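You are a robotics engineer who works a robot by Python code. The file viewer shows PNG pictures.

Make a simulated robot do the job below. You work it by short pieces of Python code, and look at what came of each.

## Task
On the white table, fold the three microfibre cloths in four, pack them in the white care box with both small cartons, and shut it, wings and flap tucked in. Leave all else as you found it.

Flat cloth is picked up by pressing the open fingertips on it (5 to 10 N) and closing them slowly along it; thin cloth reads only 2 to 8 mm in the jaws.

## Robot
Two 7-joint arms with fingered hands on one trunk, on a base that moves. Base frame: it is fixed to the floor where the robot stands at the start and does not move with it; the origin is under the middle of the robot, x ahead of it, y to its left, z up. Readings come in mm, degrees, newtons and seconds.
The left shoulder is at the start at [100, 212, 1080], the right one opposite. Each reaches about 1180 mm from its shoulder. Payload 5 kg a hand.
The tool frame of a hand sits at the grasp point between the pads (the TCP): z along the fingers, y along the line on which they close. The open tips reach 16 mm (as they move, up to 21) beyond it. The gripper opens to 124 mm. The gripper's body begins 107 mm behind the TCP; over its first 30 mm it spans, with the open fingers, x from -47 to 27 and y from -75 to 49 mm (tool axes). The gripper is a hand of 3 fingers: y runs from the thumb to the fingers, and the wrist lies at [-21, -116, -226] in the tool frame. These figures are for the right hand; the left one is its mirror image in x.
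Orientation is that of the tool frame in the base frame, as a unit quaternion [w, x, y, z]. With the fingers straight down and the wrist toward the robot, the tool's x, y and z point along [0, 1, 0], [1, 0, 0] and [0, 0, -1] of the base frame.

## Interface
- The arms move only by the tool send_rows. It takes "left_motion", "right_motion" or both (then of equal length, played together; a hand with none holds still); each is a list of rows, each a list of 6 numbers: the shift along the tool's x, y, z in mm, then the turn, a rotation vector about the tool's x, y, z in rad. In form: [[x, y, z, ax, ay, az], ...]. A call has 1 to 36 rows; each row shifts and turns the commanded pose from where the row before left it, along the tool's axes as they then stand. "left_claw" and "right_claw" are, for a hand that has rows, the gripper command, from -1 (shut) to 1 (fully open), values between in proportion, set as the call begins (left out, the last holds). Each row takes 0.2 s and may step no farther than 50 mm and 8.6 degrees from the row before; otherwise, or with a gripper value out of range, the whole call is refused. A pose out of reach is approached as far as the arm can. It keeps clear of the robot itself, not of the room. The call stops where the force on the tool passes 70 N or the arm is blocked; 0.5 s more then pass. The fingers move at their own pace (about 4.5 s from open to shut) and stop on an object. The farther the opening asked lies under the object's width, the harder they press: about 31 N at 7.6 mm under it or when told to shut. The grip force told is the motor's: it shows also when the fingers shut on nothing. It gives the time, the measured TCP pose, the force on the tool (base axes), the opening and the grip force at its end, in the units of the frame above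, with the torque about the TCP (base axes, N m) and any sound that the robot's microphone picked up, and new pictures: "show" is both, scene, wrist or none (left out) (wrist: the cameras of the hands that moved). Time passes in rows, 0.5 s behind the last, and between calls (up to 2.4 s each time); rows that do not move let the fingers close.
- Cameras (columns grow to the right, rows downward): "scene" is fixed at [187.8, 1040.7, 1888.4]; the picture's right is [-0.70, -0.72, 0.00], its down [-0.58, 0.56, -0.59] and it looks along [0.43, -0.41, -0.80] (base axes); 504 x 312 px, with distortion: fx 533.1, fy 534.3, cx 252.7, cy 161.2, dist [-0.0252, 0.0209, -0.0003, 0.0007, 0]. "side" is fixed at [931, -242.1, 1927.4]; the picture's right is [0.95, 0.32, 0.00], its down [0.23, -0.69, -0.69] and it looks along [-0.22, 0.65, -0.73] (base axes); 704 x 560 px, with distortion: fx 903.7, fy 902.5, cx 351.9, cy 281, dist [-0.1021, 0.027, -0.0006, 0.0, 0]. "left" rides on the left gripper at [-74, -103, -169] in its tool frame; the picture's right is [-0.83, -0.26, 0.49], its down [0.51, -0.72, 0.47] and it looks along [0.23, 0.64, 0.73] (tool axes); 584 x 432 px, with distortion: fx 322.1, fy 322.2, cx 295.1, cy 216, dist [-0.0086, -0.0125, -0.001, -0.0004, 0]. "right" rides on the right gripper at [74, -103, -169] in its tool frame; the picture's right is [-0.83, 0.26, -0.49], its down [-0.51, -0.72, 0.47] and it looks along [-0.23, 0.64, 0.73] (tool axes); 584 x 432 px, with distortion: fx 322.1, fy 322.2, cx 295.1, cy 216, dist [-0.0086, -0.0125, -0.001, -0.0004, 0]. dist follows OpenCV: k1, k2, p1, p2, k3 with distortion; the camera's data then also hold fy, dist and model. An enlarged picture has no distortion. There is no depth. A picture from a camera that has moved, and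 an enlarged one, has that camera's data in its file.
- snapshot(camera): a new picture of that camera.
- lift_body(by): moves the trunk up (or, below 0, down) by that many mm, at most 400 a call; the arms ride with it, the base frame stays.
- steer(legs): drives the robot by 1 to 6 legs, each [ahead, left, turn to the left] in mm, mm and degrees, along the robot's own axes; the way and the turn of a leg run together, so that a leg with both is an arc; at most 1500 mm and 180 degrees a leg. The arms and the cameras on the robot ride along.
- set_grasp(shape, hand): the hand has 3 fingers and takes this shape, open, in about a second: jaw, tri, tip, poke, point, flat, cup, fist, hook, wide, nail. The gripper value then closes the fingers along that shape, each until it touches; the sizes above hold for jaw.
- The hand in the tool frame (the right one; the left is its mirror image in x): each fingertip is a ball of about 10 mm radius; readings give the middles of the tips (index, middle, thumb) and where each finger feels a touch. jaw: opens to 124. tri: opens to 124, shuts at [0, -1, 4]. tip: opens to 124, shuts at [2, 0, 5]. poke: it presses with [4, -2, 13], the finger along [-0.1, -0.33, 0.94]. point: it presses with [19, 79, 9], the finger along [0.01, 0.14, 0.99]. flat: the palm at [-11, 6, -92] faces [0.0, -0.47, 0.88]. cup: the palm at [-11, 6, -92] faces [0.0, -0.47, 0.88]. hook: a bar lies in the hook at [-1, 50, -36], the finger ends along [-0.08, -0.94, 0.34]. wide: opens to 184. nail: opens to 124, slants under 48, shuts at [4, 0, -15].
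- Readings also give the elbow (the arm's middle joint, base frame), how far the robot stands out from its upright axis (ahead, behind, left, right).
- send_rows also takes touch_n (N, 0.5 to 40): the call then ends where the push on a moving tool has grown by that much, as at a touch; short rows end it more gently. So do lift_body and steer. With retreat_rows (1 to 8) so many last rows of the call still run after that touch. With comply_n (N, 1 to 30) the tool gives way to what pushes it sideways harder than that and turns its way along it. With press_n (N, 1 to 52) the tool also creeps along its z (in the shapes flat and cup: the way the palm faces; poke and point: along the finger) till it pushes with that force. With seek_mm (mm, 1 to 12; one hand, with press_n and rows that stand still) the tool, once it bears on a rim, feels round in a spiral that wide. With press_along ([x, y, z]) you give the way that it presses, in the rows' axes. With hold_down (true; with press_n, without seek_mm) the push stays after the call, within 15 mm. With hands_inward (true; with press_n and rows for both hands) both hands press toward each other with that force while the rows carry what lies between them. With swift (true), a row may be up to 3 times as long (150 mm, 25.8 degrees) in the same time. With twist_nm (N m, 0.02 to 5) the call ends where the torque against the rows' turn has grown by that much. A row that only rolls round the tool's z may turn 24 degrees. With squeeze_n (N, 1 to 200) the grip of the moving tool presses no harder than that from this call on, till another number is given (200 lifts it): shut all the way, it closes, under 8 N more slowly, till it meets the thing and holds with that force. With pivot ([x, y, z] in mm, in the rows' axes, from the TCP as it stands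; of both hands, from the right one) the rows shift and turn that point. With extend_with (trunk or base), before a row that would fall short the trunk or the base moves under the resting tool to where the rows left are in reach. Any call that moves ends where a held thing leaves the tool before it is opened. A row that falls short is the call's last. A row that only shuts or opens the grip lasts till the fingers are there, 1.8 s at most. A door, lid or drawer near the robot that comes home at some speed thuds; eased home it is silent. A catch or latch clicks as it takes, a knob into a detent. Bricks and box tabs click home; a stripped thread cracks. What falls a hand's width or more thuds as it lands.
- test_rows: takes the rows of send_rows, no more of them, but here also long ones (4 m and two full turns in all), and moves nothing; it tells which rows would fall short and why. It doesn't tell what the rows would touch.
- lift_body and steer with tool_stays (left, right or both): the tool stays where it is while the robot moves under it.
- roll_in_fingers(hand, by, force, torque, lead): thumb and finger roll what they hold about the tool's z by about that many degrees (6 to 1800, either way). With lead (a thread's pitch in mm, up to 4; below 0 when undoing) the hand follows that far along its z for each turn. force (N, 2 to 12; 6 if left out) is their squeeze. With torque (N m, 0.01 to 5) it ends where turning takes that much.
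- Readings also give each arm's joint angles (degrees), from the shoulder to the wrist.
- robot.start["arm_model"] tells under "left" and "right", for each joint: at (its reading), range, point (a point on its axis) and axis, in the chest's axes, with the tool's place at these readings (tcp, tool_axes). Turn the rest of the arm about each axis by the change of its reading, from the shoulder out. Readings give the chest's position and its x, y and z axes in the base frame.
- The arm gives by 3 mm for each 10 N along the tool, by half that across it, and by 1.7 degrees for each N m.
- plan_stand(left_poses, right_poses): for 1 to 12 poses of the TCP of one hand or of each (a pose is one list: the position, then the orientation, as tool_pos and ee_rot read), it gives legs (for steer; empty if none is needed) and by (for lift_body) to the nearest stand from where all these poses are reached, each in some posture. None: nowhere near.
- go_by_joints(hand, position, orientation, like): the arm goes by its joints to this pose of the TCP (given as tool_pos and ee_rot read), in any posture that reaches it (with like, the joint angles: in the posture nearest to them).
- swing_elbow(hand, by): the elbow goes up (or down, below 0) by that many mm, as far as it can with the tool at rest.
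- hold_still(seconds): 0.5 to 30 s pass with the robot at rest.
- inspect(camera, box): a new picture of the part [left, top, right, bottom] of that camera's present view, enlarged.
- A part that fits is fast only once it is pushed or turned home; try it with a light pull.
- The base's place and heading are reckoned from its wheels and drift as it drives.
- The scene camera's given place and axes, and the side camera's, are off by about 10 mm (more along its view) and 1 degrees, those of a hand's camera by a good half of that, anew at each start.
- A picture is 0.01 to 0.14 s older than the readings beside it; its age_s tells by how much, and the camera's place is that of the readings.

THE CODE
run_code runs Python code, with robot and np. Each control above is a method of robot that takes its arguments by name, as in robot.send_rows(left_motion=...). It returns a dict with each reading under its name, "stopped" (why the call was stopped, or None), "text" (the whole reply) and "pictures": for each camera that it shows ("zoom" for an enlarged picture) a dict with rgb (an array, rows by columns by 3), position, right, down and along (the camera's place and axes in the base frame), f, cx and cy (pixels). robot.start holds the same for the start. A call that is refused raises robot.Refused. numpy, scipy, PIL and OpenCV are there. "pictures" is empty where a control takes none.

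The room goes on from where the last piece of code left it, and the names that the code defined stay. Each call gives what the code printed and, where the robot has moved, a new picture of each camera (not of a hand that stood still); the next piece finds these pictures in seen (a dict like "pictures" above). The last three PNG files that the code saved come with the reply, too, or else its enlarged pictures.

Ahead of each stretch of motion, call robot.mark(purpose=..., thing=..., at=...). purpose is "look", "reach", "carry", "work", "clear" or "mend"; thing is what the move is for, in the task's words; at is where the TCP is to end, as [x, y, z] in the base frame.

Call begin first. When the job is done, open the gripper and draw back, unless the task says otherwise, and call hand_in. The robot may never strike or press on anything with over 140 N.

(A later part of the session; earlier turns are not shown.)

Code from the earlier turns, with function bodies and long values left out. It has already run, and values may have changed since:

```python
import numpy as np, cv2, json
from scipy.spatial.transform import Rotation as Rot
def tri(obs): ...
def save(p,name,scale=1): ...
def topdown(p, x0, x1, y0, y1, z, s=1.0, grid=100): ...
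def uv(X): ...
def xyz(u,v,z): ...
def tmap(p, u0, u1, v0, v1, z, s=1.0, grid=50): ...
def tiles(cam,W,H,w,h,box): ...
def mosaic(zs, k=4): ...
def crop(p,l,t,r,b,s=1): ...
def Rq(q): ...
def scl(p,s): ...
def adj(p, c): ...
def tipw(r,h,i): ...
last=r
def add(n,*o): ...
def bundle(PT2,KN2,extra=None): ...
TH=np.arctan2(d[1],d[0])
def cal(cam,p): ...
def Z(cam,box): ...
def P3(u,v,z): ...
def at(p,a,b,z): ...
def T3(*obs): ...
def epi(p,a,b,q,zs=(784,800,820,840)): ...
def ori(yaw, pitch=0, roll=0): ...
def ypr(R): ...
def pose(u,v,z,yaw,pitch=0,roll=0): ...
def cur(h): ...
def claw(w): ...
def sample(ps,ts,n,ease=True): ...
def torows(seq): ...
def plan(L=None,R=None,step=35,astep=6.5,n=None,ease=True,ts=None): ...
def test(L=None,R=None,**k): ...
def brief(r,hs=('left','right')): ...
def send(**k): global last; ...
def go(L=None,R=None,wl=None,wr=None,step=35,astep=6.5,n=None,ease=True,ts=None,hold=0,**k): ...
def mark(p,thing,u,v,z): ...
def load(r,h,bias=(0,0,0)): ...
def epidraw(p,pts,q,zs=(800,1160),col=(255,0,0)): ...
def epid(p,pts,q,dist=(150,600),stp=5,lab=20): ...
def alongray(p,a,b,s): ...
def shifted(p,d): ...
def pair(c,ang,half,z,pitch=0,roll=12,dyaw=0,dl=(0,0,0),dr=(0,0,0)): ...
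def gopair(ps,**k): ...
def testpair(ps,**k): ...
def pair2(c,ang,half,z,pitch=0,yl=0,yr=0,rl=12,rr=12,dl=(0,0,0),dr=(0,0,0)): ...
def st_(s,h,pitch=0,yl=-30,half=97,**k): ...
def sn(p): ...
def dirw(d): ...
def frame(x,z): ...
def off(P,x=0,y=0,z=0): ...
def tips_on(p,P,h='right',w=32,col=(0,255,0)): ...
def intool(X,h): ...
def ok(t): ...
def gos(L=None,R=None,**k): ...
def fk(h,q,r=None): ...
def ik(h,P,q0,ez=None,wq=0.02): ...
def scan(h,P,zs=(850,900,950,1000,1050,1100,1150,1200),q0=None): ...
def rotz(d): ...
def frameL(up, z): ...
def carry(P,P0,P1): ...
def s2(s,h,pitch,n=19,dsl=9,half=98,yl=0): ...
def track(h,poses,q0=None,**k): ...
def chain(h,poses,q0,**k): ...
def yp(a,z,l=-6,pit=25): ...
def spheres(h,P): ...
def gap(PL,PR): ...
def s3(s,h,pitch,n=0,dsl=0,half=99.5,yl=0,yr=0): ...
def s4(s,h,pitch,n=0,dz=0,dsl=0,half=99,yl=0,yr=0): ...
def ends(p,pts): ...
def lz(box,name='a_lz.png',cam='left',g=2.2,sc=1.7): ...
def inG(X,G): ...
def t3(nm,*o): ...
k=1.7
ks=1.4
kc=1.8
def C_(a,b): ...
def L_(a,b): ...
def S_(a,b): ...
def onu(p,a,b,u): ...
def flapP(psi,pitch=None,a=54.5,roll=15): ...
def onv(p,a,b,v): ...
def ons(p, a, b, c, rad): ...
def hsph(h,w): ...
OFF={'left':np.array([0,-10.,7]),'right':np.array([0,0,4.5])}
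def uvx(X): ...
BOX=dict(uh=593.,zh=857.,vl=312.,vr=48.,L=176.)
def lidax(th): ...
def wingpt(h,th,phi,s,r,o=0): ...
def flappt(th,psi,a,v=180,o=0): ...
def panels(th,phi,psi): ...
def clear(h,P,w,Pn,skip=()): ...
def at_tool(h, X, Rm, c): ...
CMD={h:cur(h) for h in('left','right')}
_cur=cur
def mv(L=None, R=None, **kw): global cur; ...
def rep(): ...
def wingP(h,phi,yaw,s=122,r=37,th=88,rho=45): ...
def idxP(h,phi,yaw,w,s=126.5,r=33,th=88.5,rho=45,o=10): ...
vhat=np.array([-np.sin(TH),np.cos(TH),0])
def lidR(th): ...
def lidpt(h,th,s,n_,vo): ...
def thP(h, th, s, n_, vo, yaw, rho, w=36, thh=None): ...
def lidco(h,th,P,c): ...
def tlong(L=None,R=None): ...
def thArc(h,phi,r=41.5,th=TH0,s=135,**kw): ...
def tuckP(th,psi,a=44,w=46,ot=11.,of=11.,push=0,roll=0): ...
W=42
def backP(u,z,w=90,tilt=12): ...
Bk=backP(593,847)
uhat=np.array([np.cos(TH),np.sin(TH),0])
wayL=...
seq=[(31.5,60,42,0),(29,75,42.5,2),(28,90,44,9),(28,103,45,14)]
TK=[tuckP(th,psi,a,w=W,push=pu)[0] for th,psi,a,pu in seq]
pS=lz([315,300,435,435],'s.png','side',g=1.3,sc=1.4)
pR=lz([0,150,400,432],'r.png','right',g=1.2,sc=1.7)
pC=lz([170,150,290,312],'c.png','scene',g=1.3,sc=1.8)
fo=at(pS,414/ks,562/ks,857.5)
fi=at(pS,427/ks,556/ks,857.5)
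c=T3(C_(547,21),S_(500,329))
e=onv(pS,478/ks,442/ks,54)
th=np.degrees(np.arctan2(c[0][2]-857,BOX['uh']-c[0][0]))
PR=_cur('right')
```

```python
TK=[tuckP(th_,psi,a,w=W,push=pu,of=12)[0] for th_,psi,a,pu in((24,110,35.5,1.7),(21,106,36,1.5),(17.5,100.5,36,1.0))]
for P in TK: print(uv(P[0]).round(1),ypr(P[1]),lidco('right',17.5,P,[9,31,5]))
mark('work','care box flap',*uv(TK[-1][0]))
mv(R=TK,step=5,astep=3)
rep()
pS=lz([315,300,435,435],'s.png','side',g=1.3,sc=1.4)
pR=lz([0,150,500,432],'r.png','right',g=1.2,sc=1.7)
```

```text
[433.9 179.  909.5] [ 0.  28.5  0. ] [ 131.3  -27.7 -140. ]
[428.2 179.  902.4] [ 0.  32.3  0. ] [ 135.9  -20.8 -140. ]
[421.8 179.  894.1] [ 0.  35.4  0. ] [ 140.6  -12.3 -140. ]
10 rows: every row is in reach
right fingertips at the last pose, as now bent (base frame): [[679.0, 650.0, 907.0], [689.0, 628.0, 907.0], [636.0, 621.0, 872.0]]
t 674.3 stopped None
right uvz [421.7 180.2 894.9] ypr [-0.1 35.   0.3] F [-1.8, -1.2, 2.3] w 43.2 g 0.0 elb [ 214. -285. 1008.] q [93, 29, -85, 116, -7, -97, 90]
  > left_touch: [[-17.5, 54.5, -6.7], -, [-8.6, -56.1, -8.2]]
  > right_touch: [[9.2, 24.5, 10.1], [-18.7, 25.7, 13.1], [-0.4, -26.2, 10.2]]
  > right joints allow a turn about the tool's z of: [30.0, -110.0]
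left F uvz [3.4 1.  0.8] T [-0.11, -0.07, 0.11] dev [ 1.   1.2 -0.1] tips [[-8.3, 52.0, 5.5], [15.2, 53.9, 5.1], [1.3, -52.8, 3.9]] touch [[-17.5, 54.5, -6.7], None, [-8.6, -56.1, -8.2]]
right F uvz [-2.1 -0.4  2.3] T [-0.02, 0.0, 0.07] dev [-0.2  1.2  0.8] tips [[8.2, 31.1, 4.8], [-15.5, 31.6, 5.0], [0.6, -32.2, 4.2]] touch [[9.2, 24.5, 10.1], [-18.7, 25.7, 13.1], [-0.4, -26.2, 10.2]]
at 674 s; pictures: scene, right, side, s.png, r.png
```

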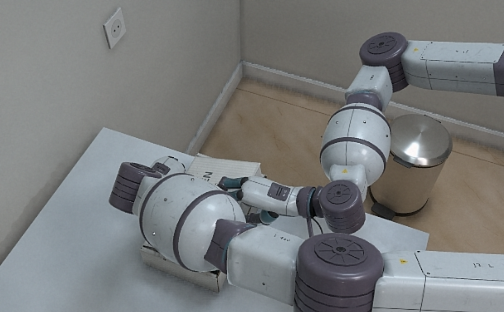

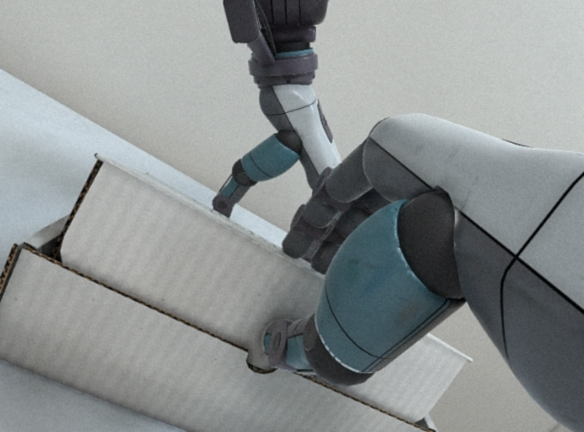

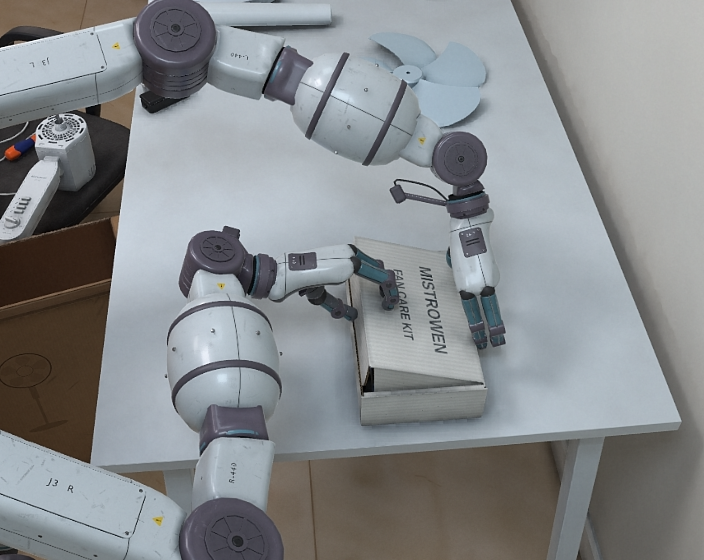

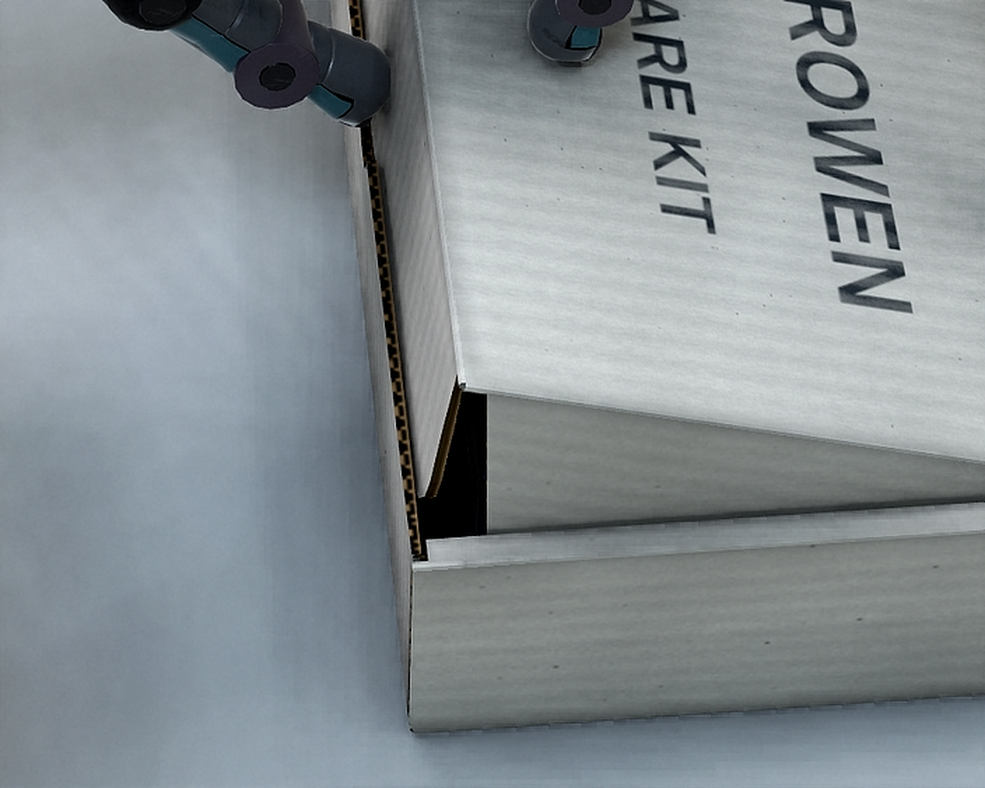

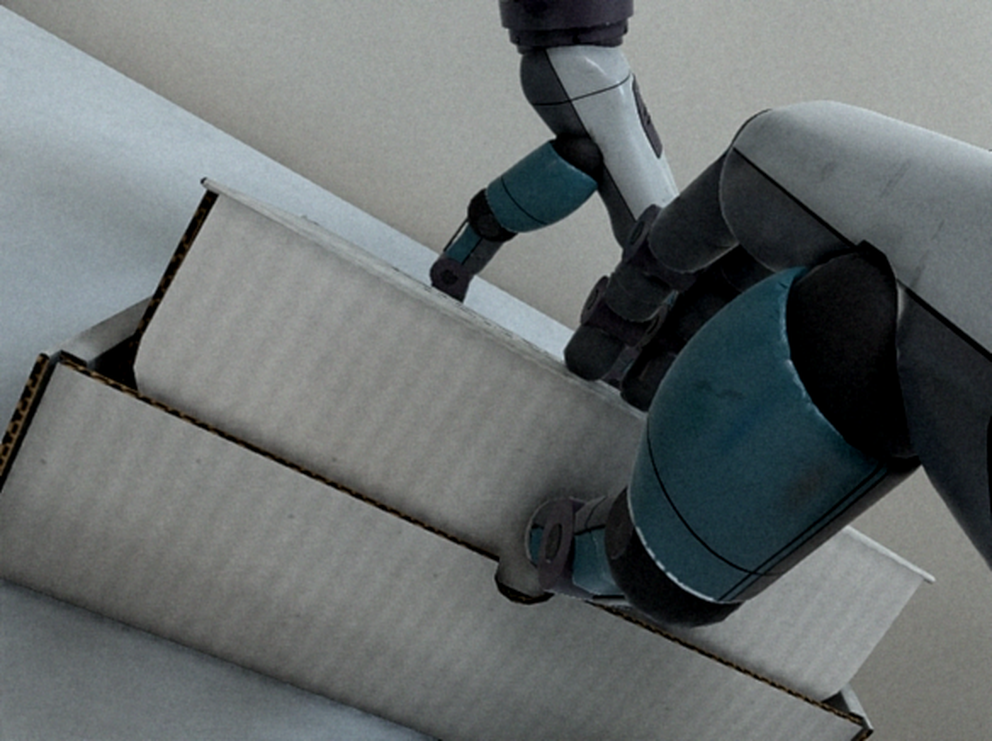

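```python
def pressP(th,pit,s=143,o=11.5):
    d,n=lidax(th);return at_tool('right',np.array([BOX['uh'],180,BOX['zh']])+s*d-o*n,ori(0,pit,0),[0,W/2+10,5])
PP=[pressP(15.5,26,141.5),pressP(11,20,143),pressP(4,20,143)]
mark('work','care box lid',*uv(pressP(0,20)[0]))
mv(R=PP,step=7,astep=4)
rep()
mv(R=[pressP(-2.5,20,143)],step=3,ease=False,touch_n=8)
rep()
pS=lz([335,225,505,435],'s.png','side',g=1.2,sc=1.4)
pR=lz([0,150,500,432],'r.png','right',g=1.2,sc=1.7)
```

```text
9 rows: every row is in reach
right fingertips at the last pose, as now bent (base frame): [[669.0, 645.0, 875.0], [680.0, 622.0, 875.0], [619.0, 613.0, 855.0]]
t 676.7 stopped None
right uvz [409.6 180.1 870.3] ypr [-0.1 20.2  0.2] F [0.5, 0.3, 2.6] w 40.3 g 0.1 elb [ 213. -283. 1006.] q [92, 28, -80, 114, 9, -96, 86]
  > right_touch: [-, [-16.4, 26.8, 14.8], -]
  > right joints allow a turn about the tool's z of: [30.0, -190.0]
left F uvz [-0.2 -0.  -0.4] T [-0.02, -0.06, 0.06] dev [ 0.1  1.1 -0.7] tips [[-7.9, 53.4, 5.2], [15.2, 53.9, 5.1], [-0.3, -54.0, 4.0]] touch None
right F uvz [0.6 0.1 2.6] T [0.04, -0.2, 0.04] dev [1.8 1.1 0.8] tips [[8.2, 31.1, 4.8], [-15.9, 30.2, 3.4], [0.6, -32.2, 4.2]] touch [None, [-16.4, 26.8, 14.8], None]
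6 rows: every row is in reach
right fingertips at the last pose, as now bent (base frame): [[668.0, 645.0, 859.0], [677.0, 621.0, 859.0], [617.0, 613.0, 838.0]]
t 678.4 stopped None
right uvz [407.1 180.2 856.2] ypr [-0.1 20.5  0.2] F [0.7, -0.9, 6.4] w 40.6 g 0.0 elb [ 209. -283.  997.] q [91, 28, -80, 114, 7, -95, 87]
  > right_touch: [-, [-15.1, 28.0, 15.8], -]
  > right joints allow a turn about the tool's z of: [30.0, -190.0]
left F uvz [-0.2  0.2 -0.3] T [-0.04, -0.1, 0.07] dev [-0.4  0.8 -0.3] tips [[-7.9, 53.4, 5.2], [15.2, 53.9, 5.1], [-0.3, -54.0, 4.0]] touch None
right F uvz [ 0.3 -1.1  6.4] T [0.1, -0.37, 0.03] dev [0.9 1.2 2.9] tips [[8.2, 31.1, 4.8], [-15.7, 31.1, 4.6], [0.6, -32.2, 4.2]] touch [None, [-15.1, 28.0, 15.8], None]
at 678 s; pictures: scene, right, side, s.png, r.png
```

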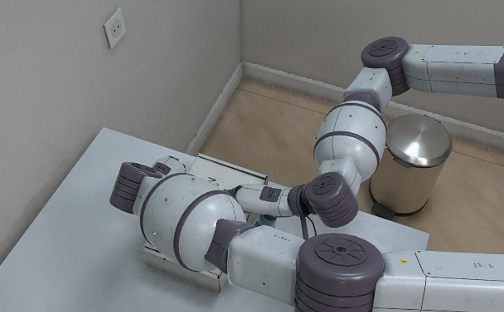

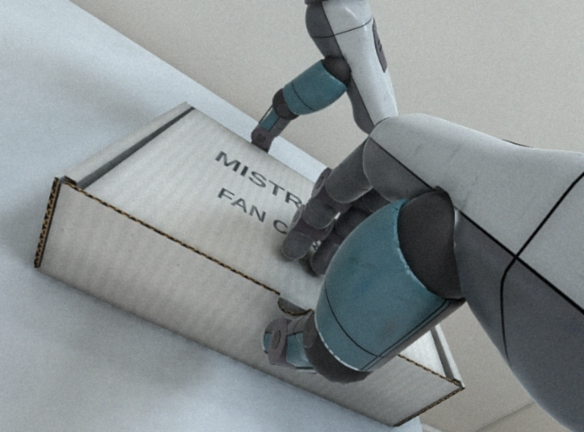

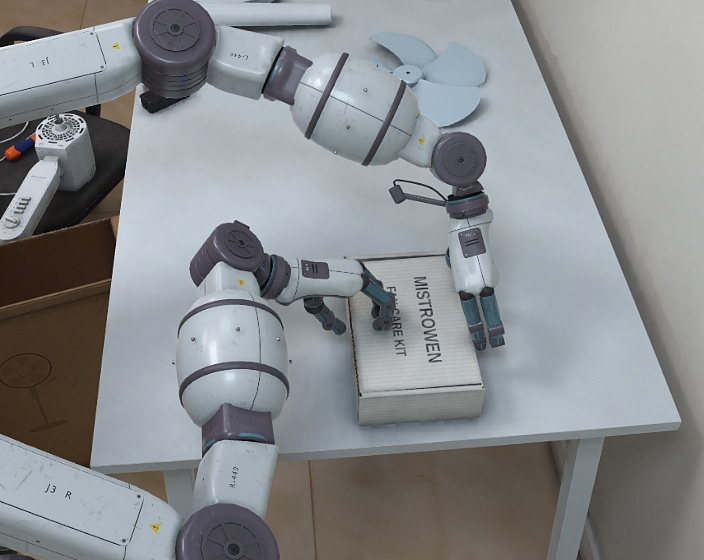

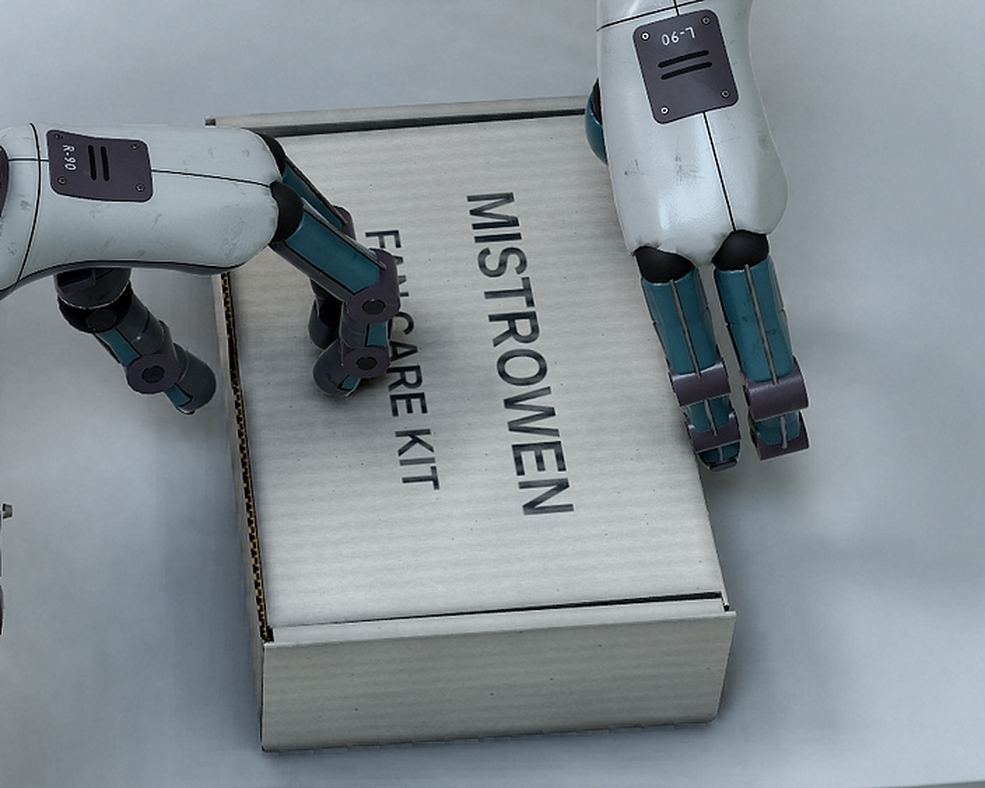

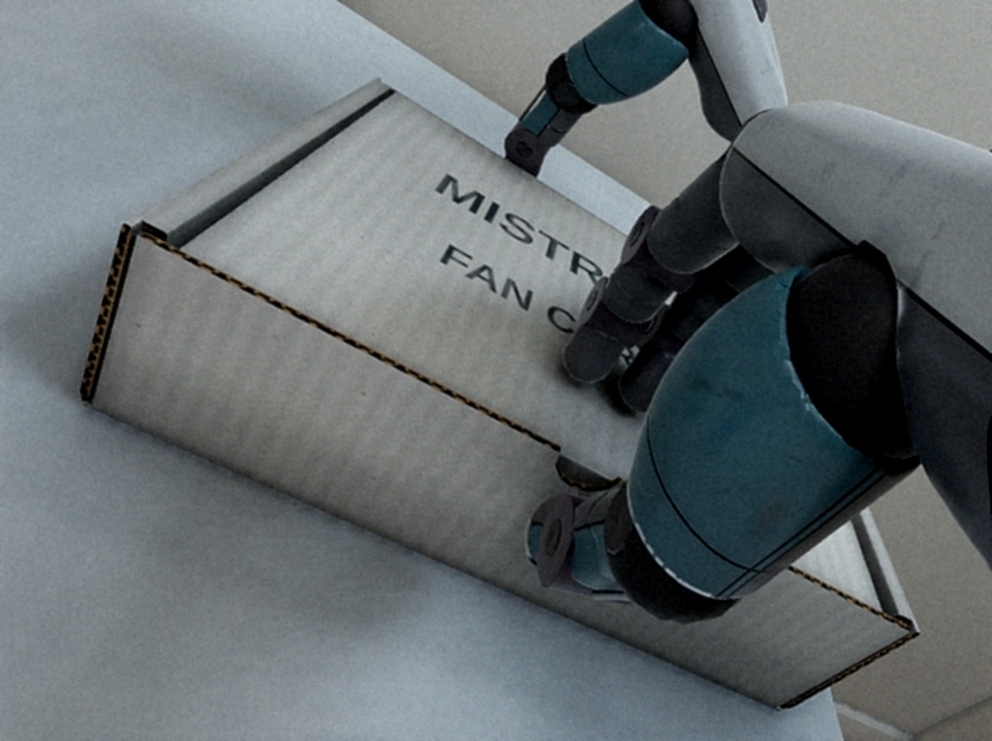

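```python
mark('clear','care box',385,178,905)
Rl=CMD['right'];Ll=CMD['left']
mv(R=[(Rl[0]+[0,0,22]-3*uhat,Rl[1]),(Rl[0]+[0,0,50]-18*uhat,Rl[1])],L=[(Ll[0]+[0,0,20]+5*uhat,Ll[1]),(Ll[0]+[0,0,55]+5*uhat+10*vhat,Ll[1])],step=14)
rep()
r=robot.hold_still(seconds=2);last=r
pS=lz([335,225,505,435],'s.png','side',g=1.2,sc=1.4)
pR=lz([0,150,500,432],'r.png','right',g=1.2,sc=1.7)
```

```text
6 rows: every row is in reach
left fingertips at the last pose, as now bent (base frame): [[835.0, 676.0, 894.0], [855.0, 686.0, 900.0], [790.0, 774.0, 896.0]]
right fingertips at the last pose, as now bent (base frame): [[652.0, 637.0, 909.0], [662.0, 614.0, 909.0], [601.0, 605.0, 888.0]]
t 680.0 stopped None
left uvz [605.4 203.3 901.8] ypr [-85.6   0.9  11.9] F [-0.6, 0.4, -0.5] w 93.1 g 0.1 elb [ 157.  425. 1240.] q [126, 14, -121, 49, -26, 53, 90]
right uvz [388.6 180.2 902.6] ypr [-0.1 20.1  0.3] F [0.0, -0.4, -0.4] w 40.3 g 0.0 elb [ 218. -281. 1014.] q [93, 28, -78, 118, 11, -100, 86]
  > left joints allow a turn about the tool's z of: [30.0, -50.0]
  > right joints allow a turn about the tool's z of: [20.0, -200.0]
left F uvz [-0.4  0.6 -0.5] T [-0.09, -0.1, 0.05] dev [0.5 0.  0.1] tips [[-9.3, 54.1, 5.7], [15.2, 53.9, 5.1], [0.3, -56.2, 3.8]] touch None
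right F uvz [-0.2 -0.4 -0.4] T [0.07, -0.05, 0.05] dev [ 0.4  1.2 -0.7] tips [[8.2, 31.1, 4.8], [-15.7, 31.1, 4.6], [0.6, -32.2, 4.2]] touch None
at 682 s; pictures: scene, right, left, side, s.png, r.png
```

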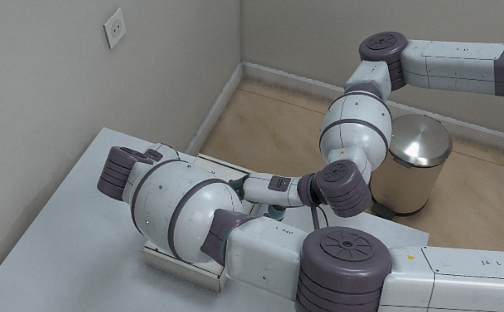

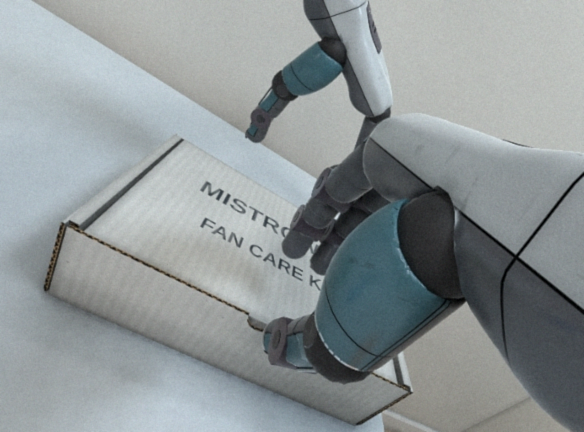

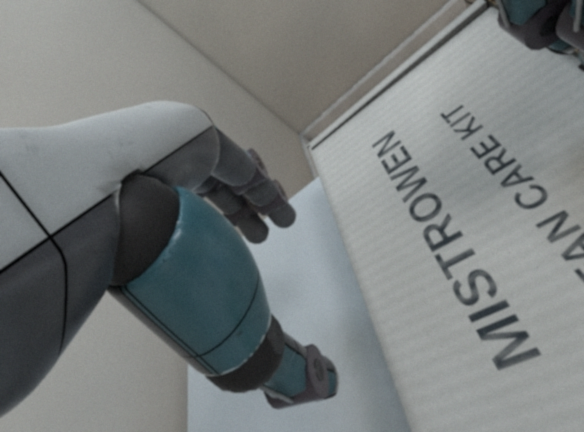

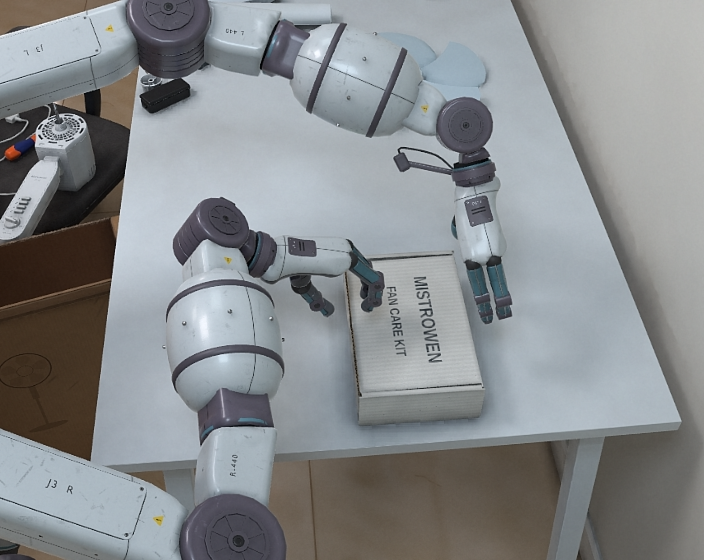

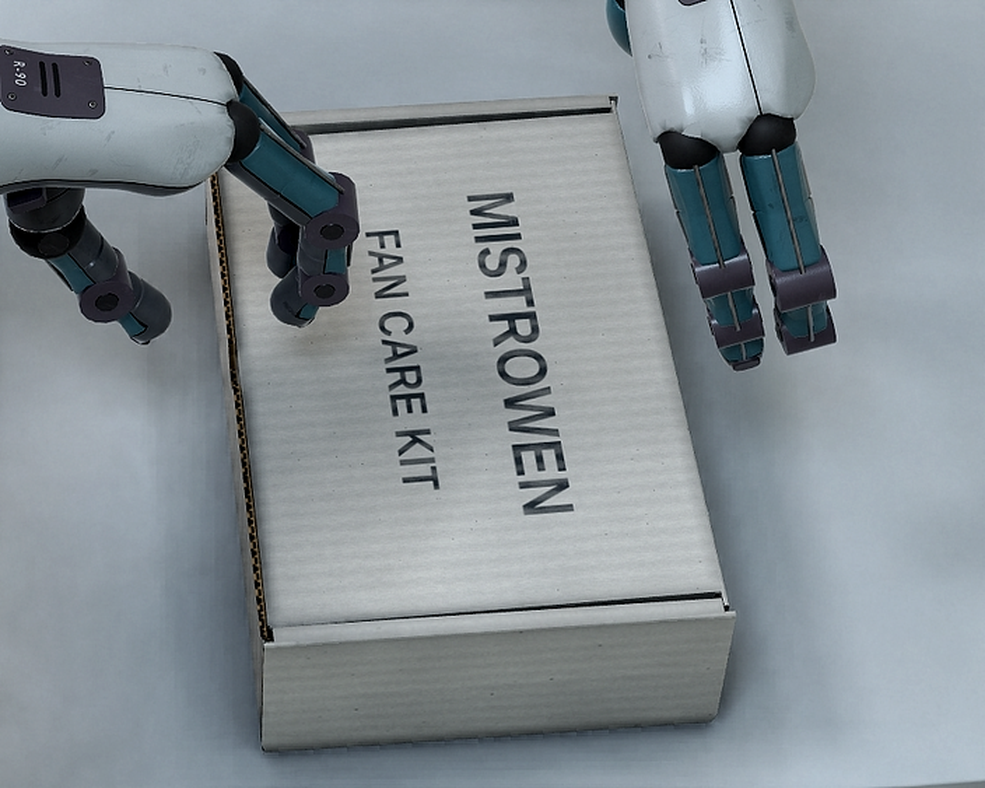

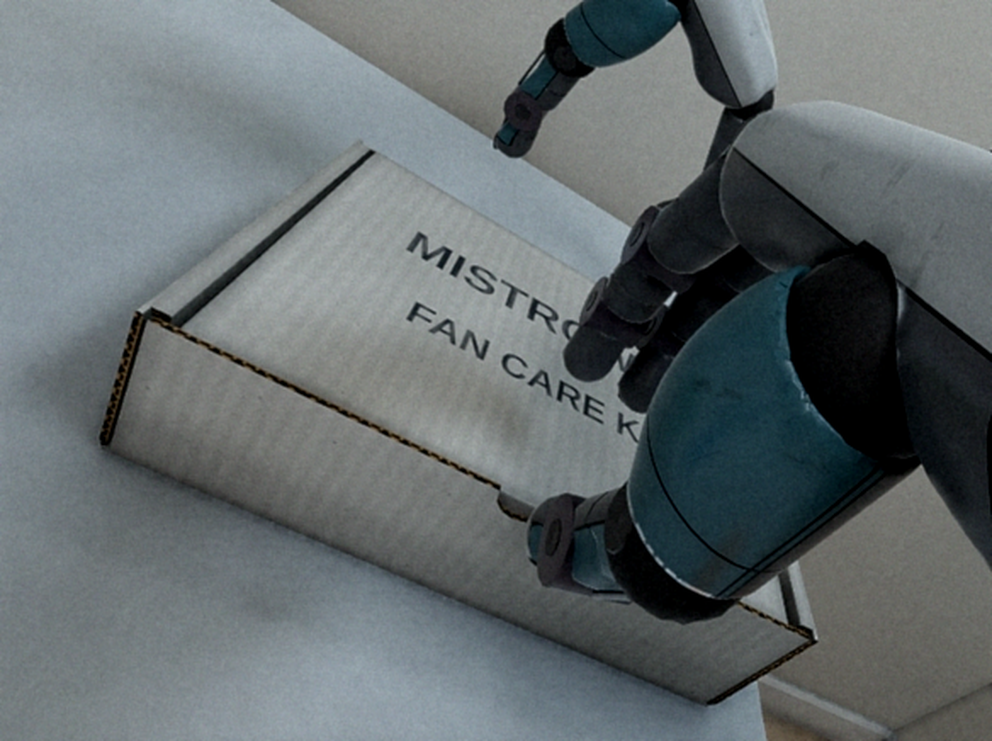

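```python
wl_=[pose(560,330,975,-65,0,0),pose(400,470,1030,-30,10,-10)]
wr_=[pose(340,130,955,5,20,0),pose(250,10,1010,15,15,0)]
rows,seqs=plan(L=wl_,R=wr_);print([round(gap(a,b)) for a,b in zip(seqs['left'],seqs['right'])])
mark('clear','care box',250,10,1010)
mv(L=wl_,R=wr_,wl=124,wr=124,step=28)
r=robot.hold_still(seconds=3);last=r;brief(r)
from PIL import Image as _I
now={c:robot.snapshot(camera=c)['pictures'][c]['rgb'] for c in('scene','side')}
for c in('scene','side'):
    a=np.asarray(robot.start['pictures'][c]['rgb']);b=np.asarray(now[c]);_I.fromarray(np.hstack([a,b]).astype(np.uint8)).save('cmp_'+c+'.png')
pC=lz([120,140,290,305],'c.png','scene',g=1.2,sc=1.8)
```

```text
[122, 126, 137, 151, 170, 192, 215, 237, 263, 292, 323, 356, 384, 401, 406]
18 rows: right hand would fall short: row 14, 15, 16, 17 (row 14: joint 4 at its end (1 is at the shoulder); short by 4.0 mm and 0.0 degrees; the last pose is in reach with the trunk moved by 100.0 mm; with extend_with the robot looks for a place from which the rows are in reach)
left fingertips at the last pose, as now bent (base frame): [[573.0, 872.0, 1035.0], [576.0, 895.0, 1032.0], [466.0, 893.0, 1016.0]]
right fingertips at the last pose, as now bent (base frame): [[587.0, 432.0, 1012.0], [603.0, 413.0, 1012.0], [545.0, 387.0, 997.0]]
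NOT MOVED
t 685.0 stopped None
left uvz [605.3 203.4 900.9] ypr [-85.6   0.9  11.7] F [-0.4, 0.1, -0.7] w 93.1 g 0.0 elb [ 157.  425. 1240.] q [126, 14, -121, 49, -26, 53, 90]
right uvz [388.9 180.  902.3] ypr [-0.1 20.1  0.3] F [-0.1, -0.5, -0.6] w 40.3 g 0.0 elb [ 218. -281. 1014.] q [93, 28, -78, 118, 11, -100, 86]
  > left_mean force: [-0.42, 0.14, -0.3]
  > right_mean force: [-0.15, -0.42, -0.44]
at 685 s; pictures: scene, side, cmp_scene.png, cmp_side.png, c.png
```

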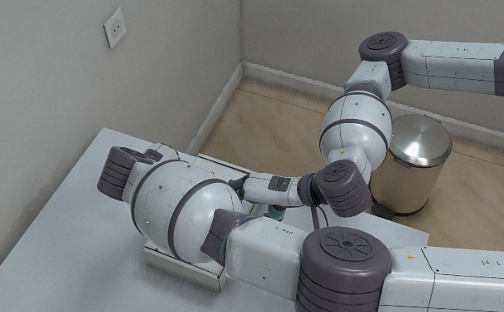

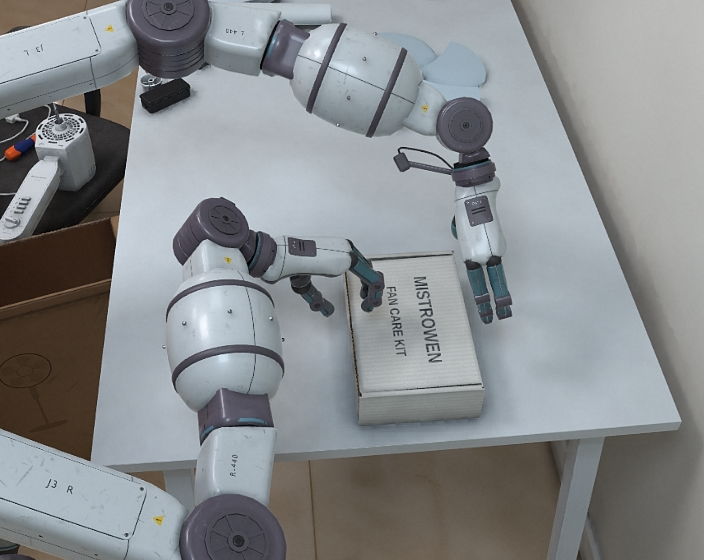

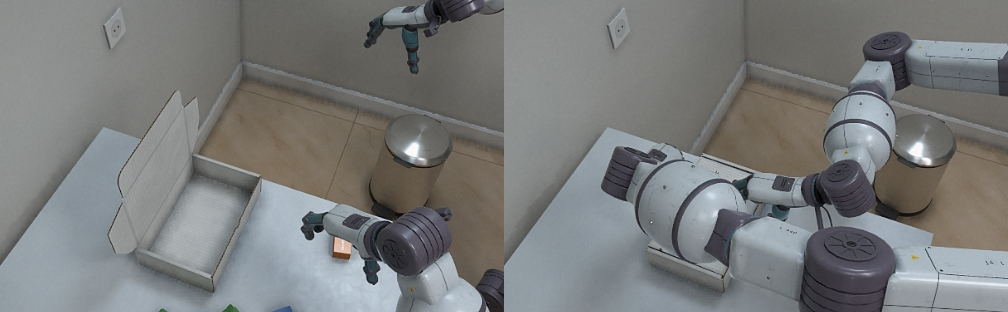

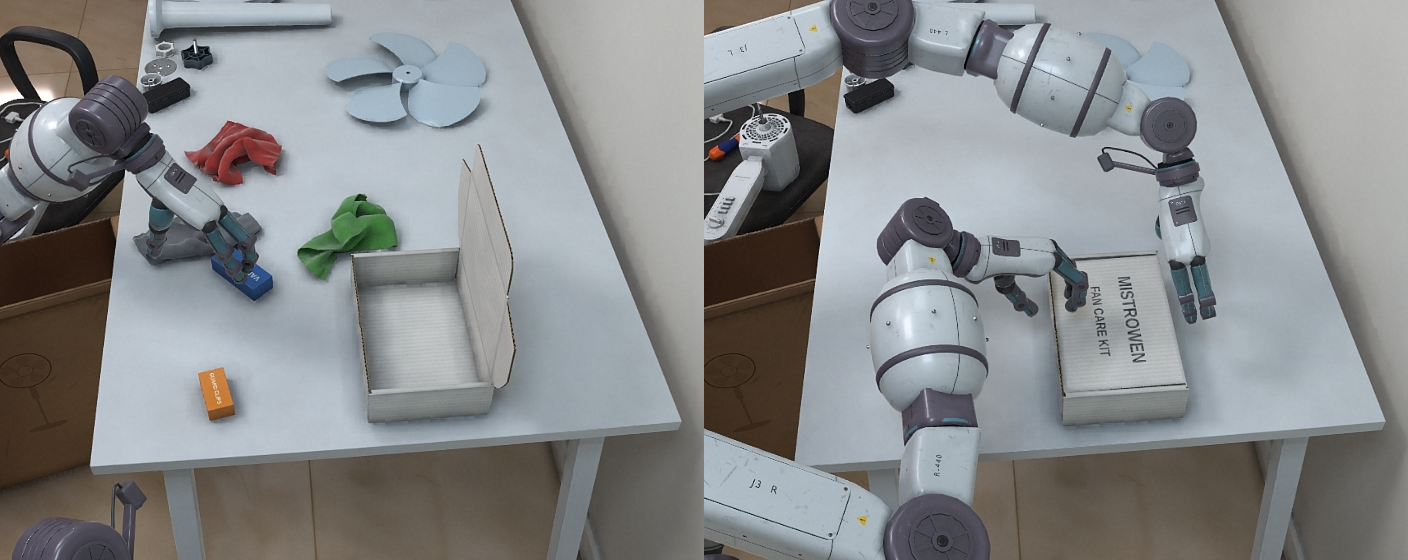

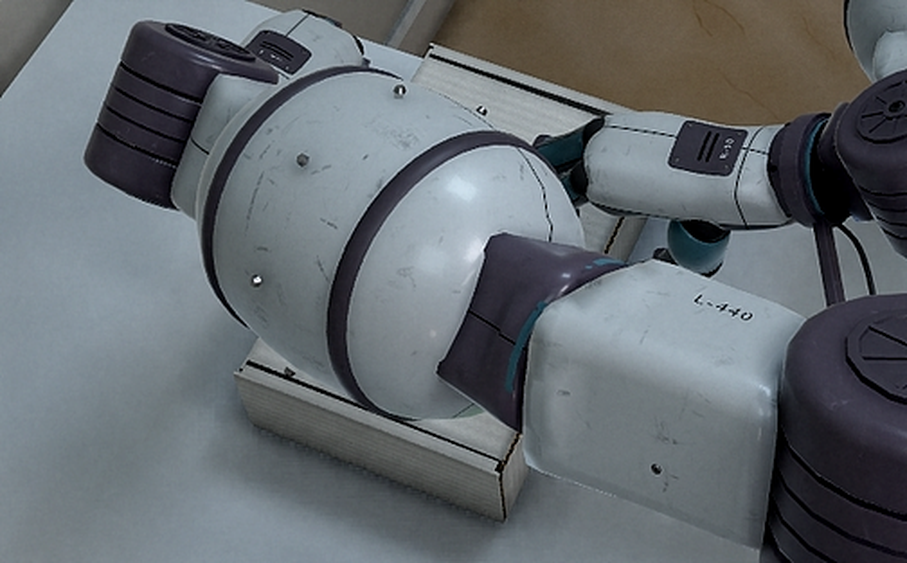

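```python
wr_=[pose(355,130,955,5,17,0),pose(325,10,1020,15,10,0)]
mark('clear','care box',325,10,1020)
r=mv(L=wl_,R=wr_,wl=124,wr=124,step=28)
now={c:robot.snapshot(camera=c)['pictures'][c]['rgb'] for c in('scene','side')}
for c in('side',):
    a=np.asarray(robot.start['pictures'][c]['rgb']);b=np.asarray(now[c]);_I.fromarray(np.hstack([a,b]).astype(np.uint8)).save('cmp_'+c+'.png')
pC=lz([120,140,290,305],'c.png','scene',g=1.2,sc=1.8)
pS=lz([335,235,505,435],'s.png','side',g=1.2,sc=1.4)
```

```text
18 rows: every row is in reach
left fingertips at the last pose, as now bent (base frame): [[573.0, 872.0, 1035.0], [576.0, 895.0, 1032.0], [466.0, 893.0, 1016.0]]
right fingertips at the last pose, as now bent (base frame): [[656.0, 463.0, 1019.0], [672.0, 444.0, 1019.0], [613.0, 417.0, 1009.0]]
t 689.1 stopped None
left uvz [ 401.2  470.6 1029.3] ypr [-30.2  10.2  -9.9] F [-0.1, -0.4, -0.6] w 119.5 g 0.0 elb [-126.  689. 1310.] q [148, 60, -126, 93, -46, 37, 150]
right uvz [ 325.6   11.3 1018.9] ypr [15.1 10.2  0. ] F [-0.2, -0.5, -0.5] w 123.0 g 0.0 elb [ 146. -475. 1104.] q [98, 55, -62, 137, 43, -90, 69]
  > left joints allow a turn about the tool's z of: [340.0, -10.0]
  > right joints allow a turn about the tool's z of: [90.0, -240.0]
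at 689 s; pictures: scene, right, left, side, cmp_side.png, c.png, s.png
```

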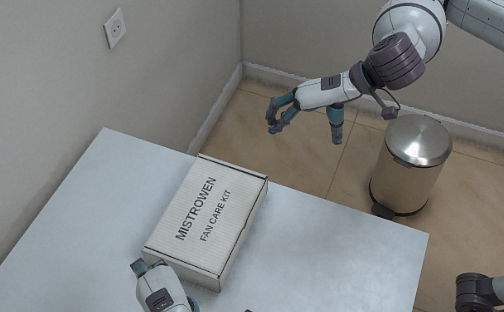

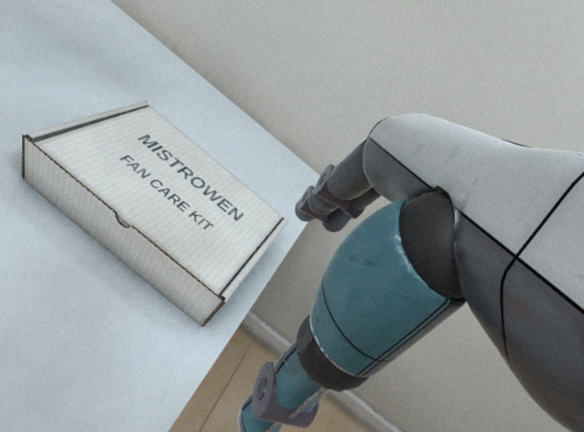

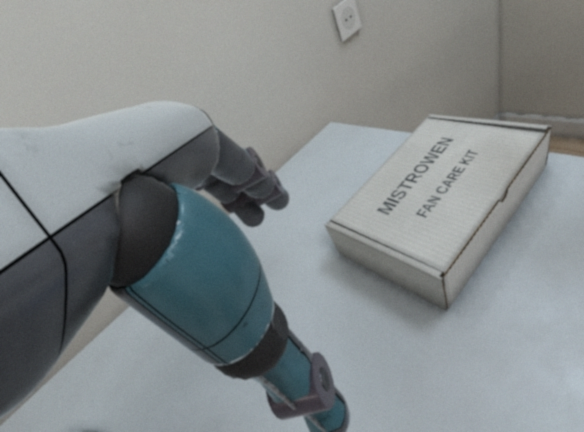

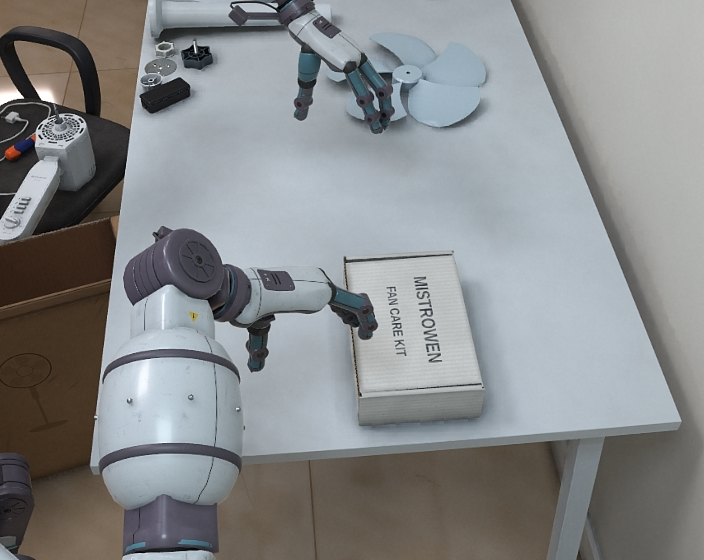

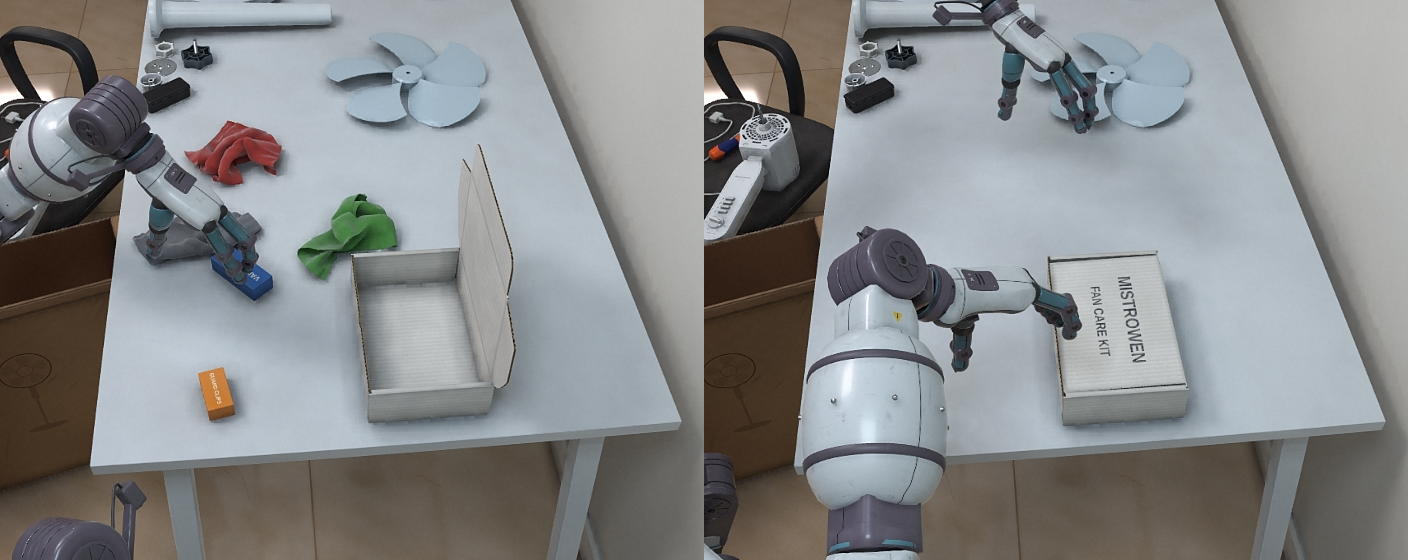

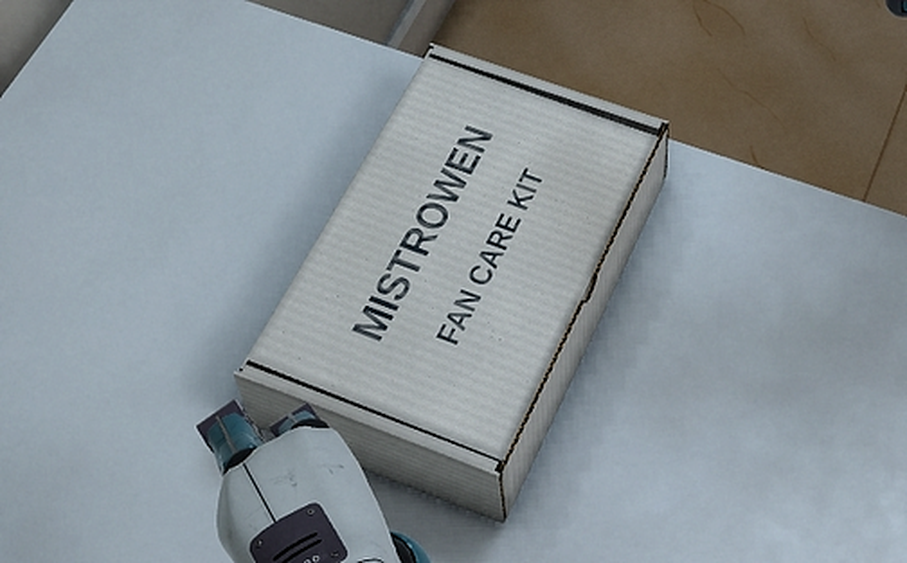

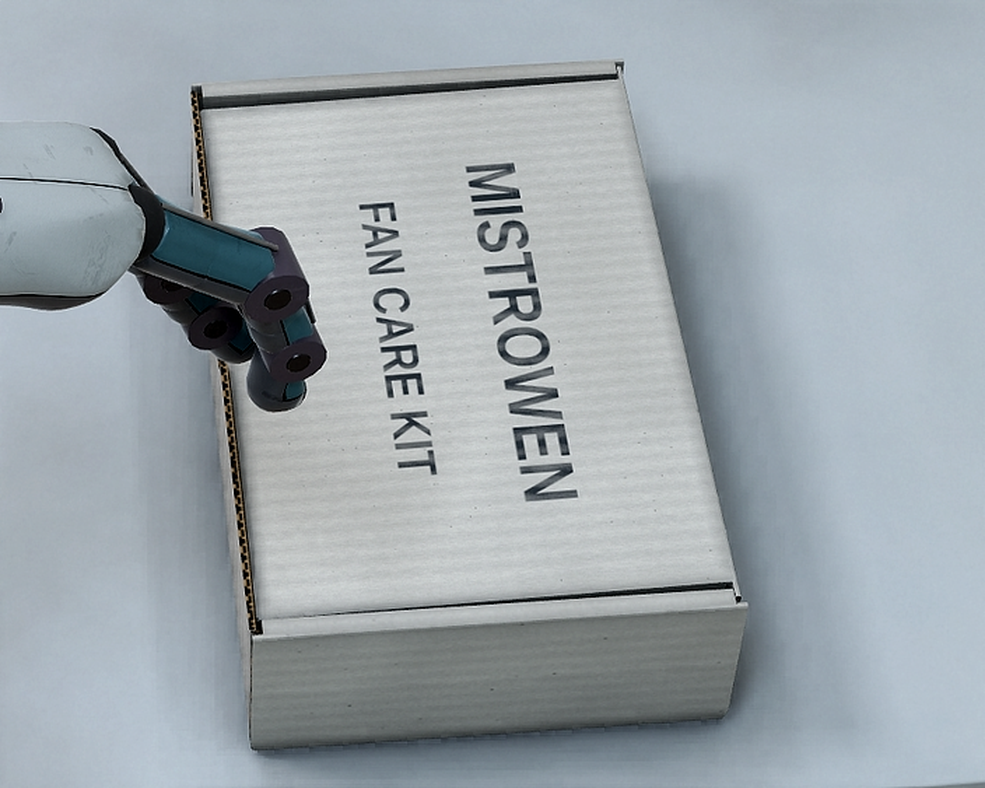

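Request:
hand_in()

```text
Handed in.
```

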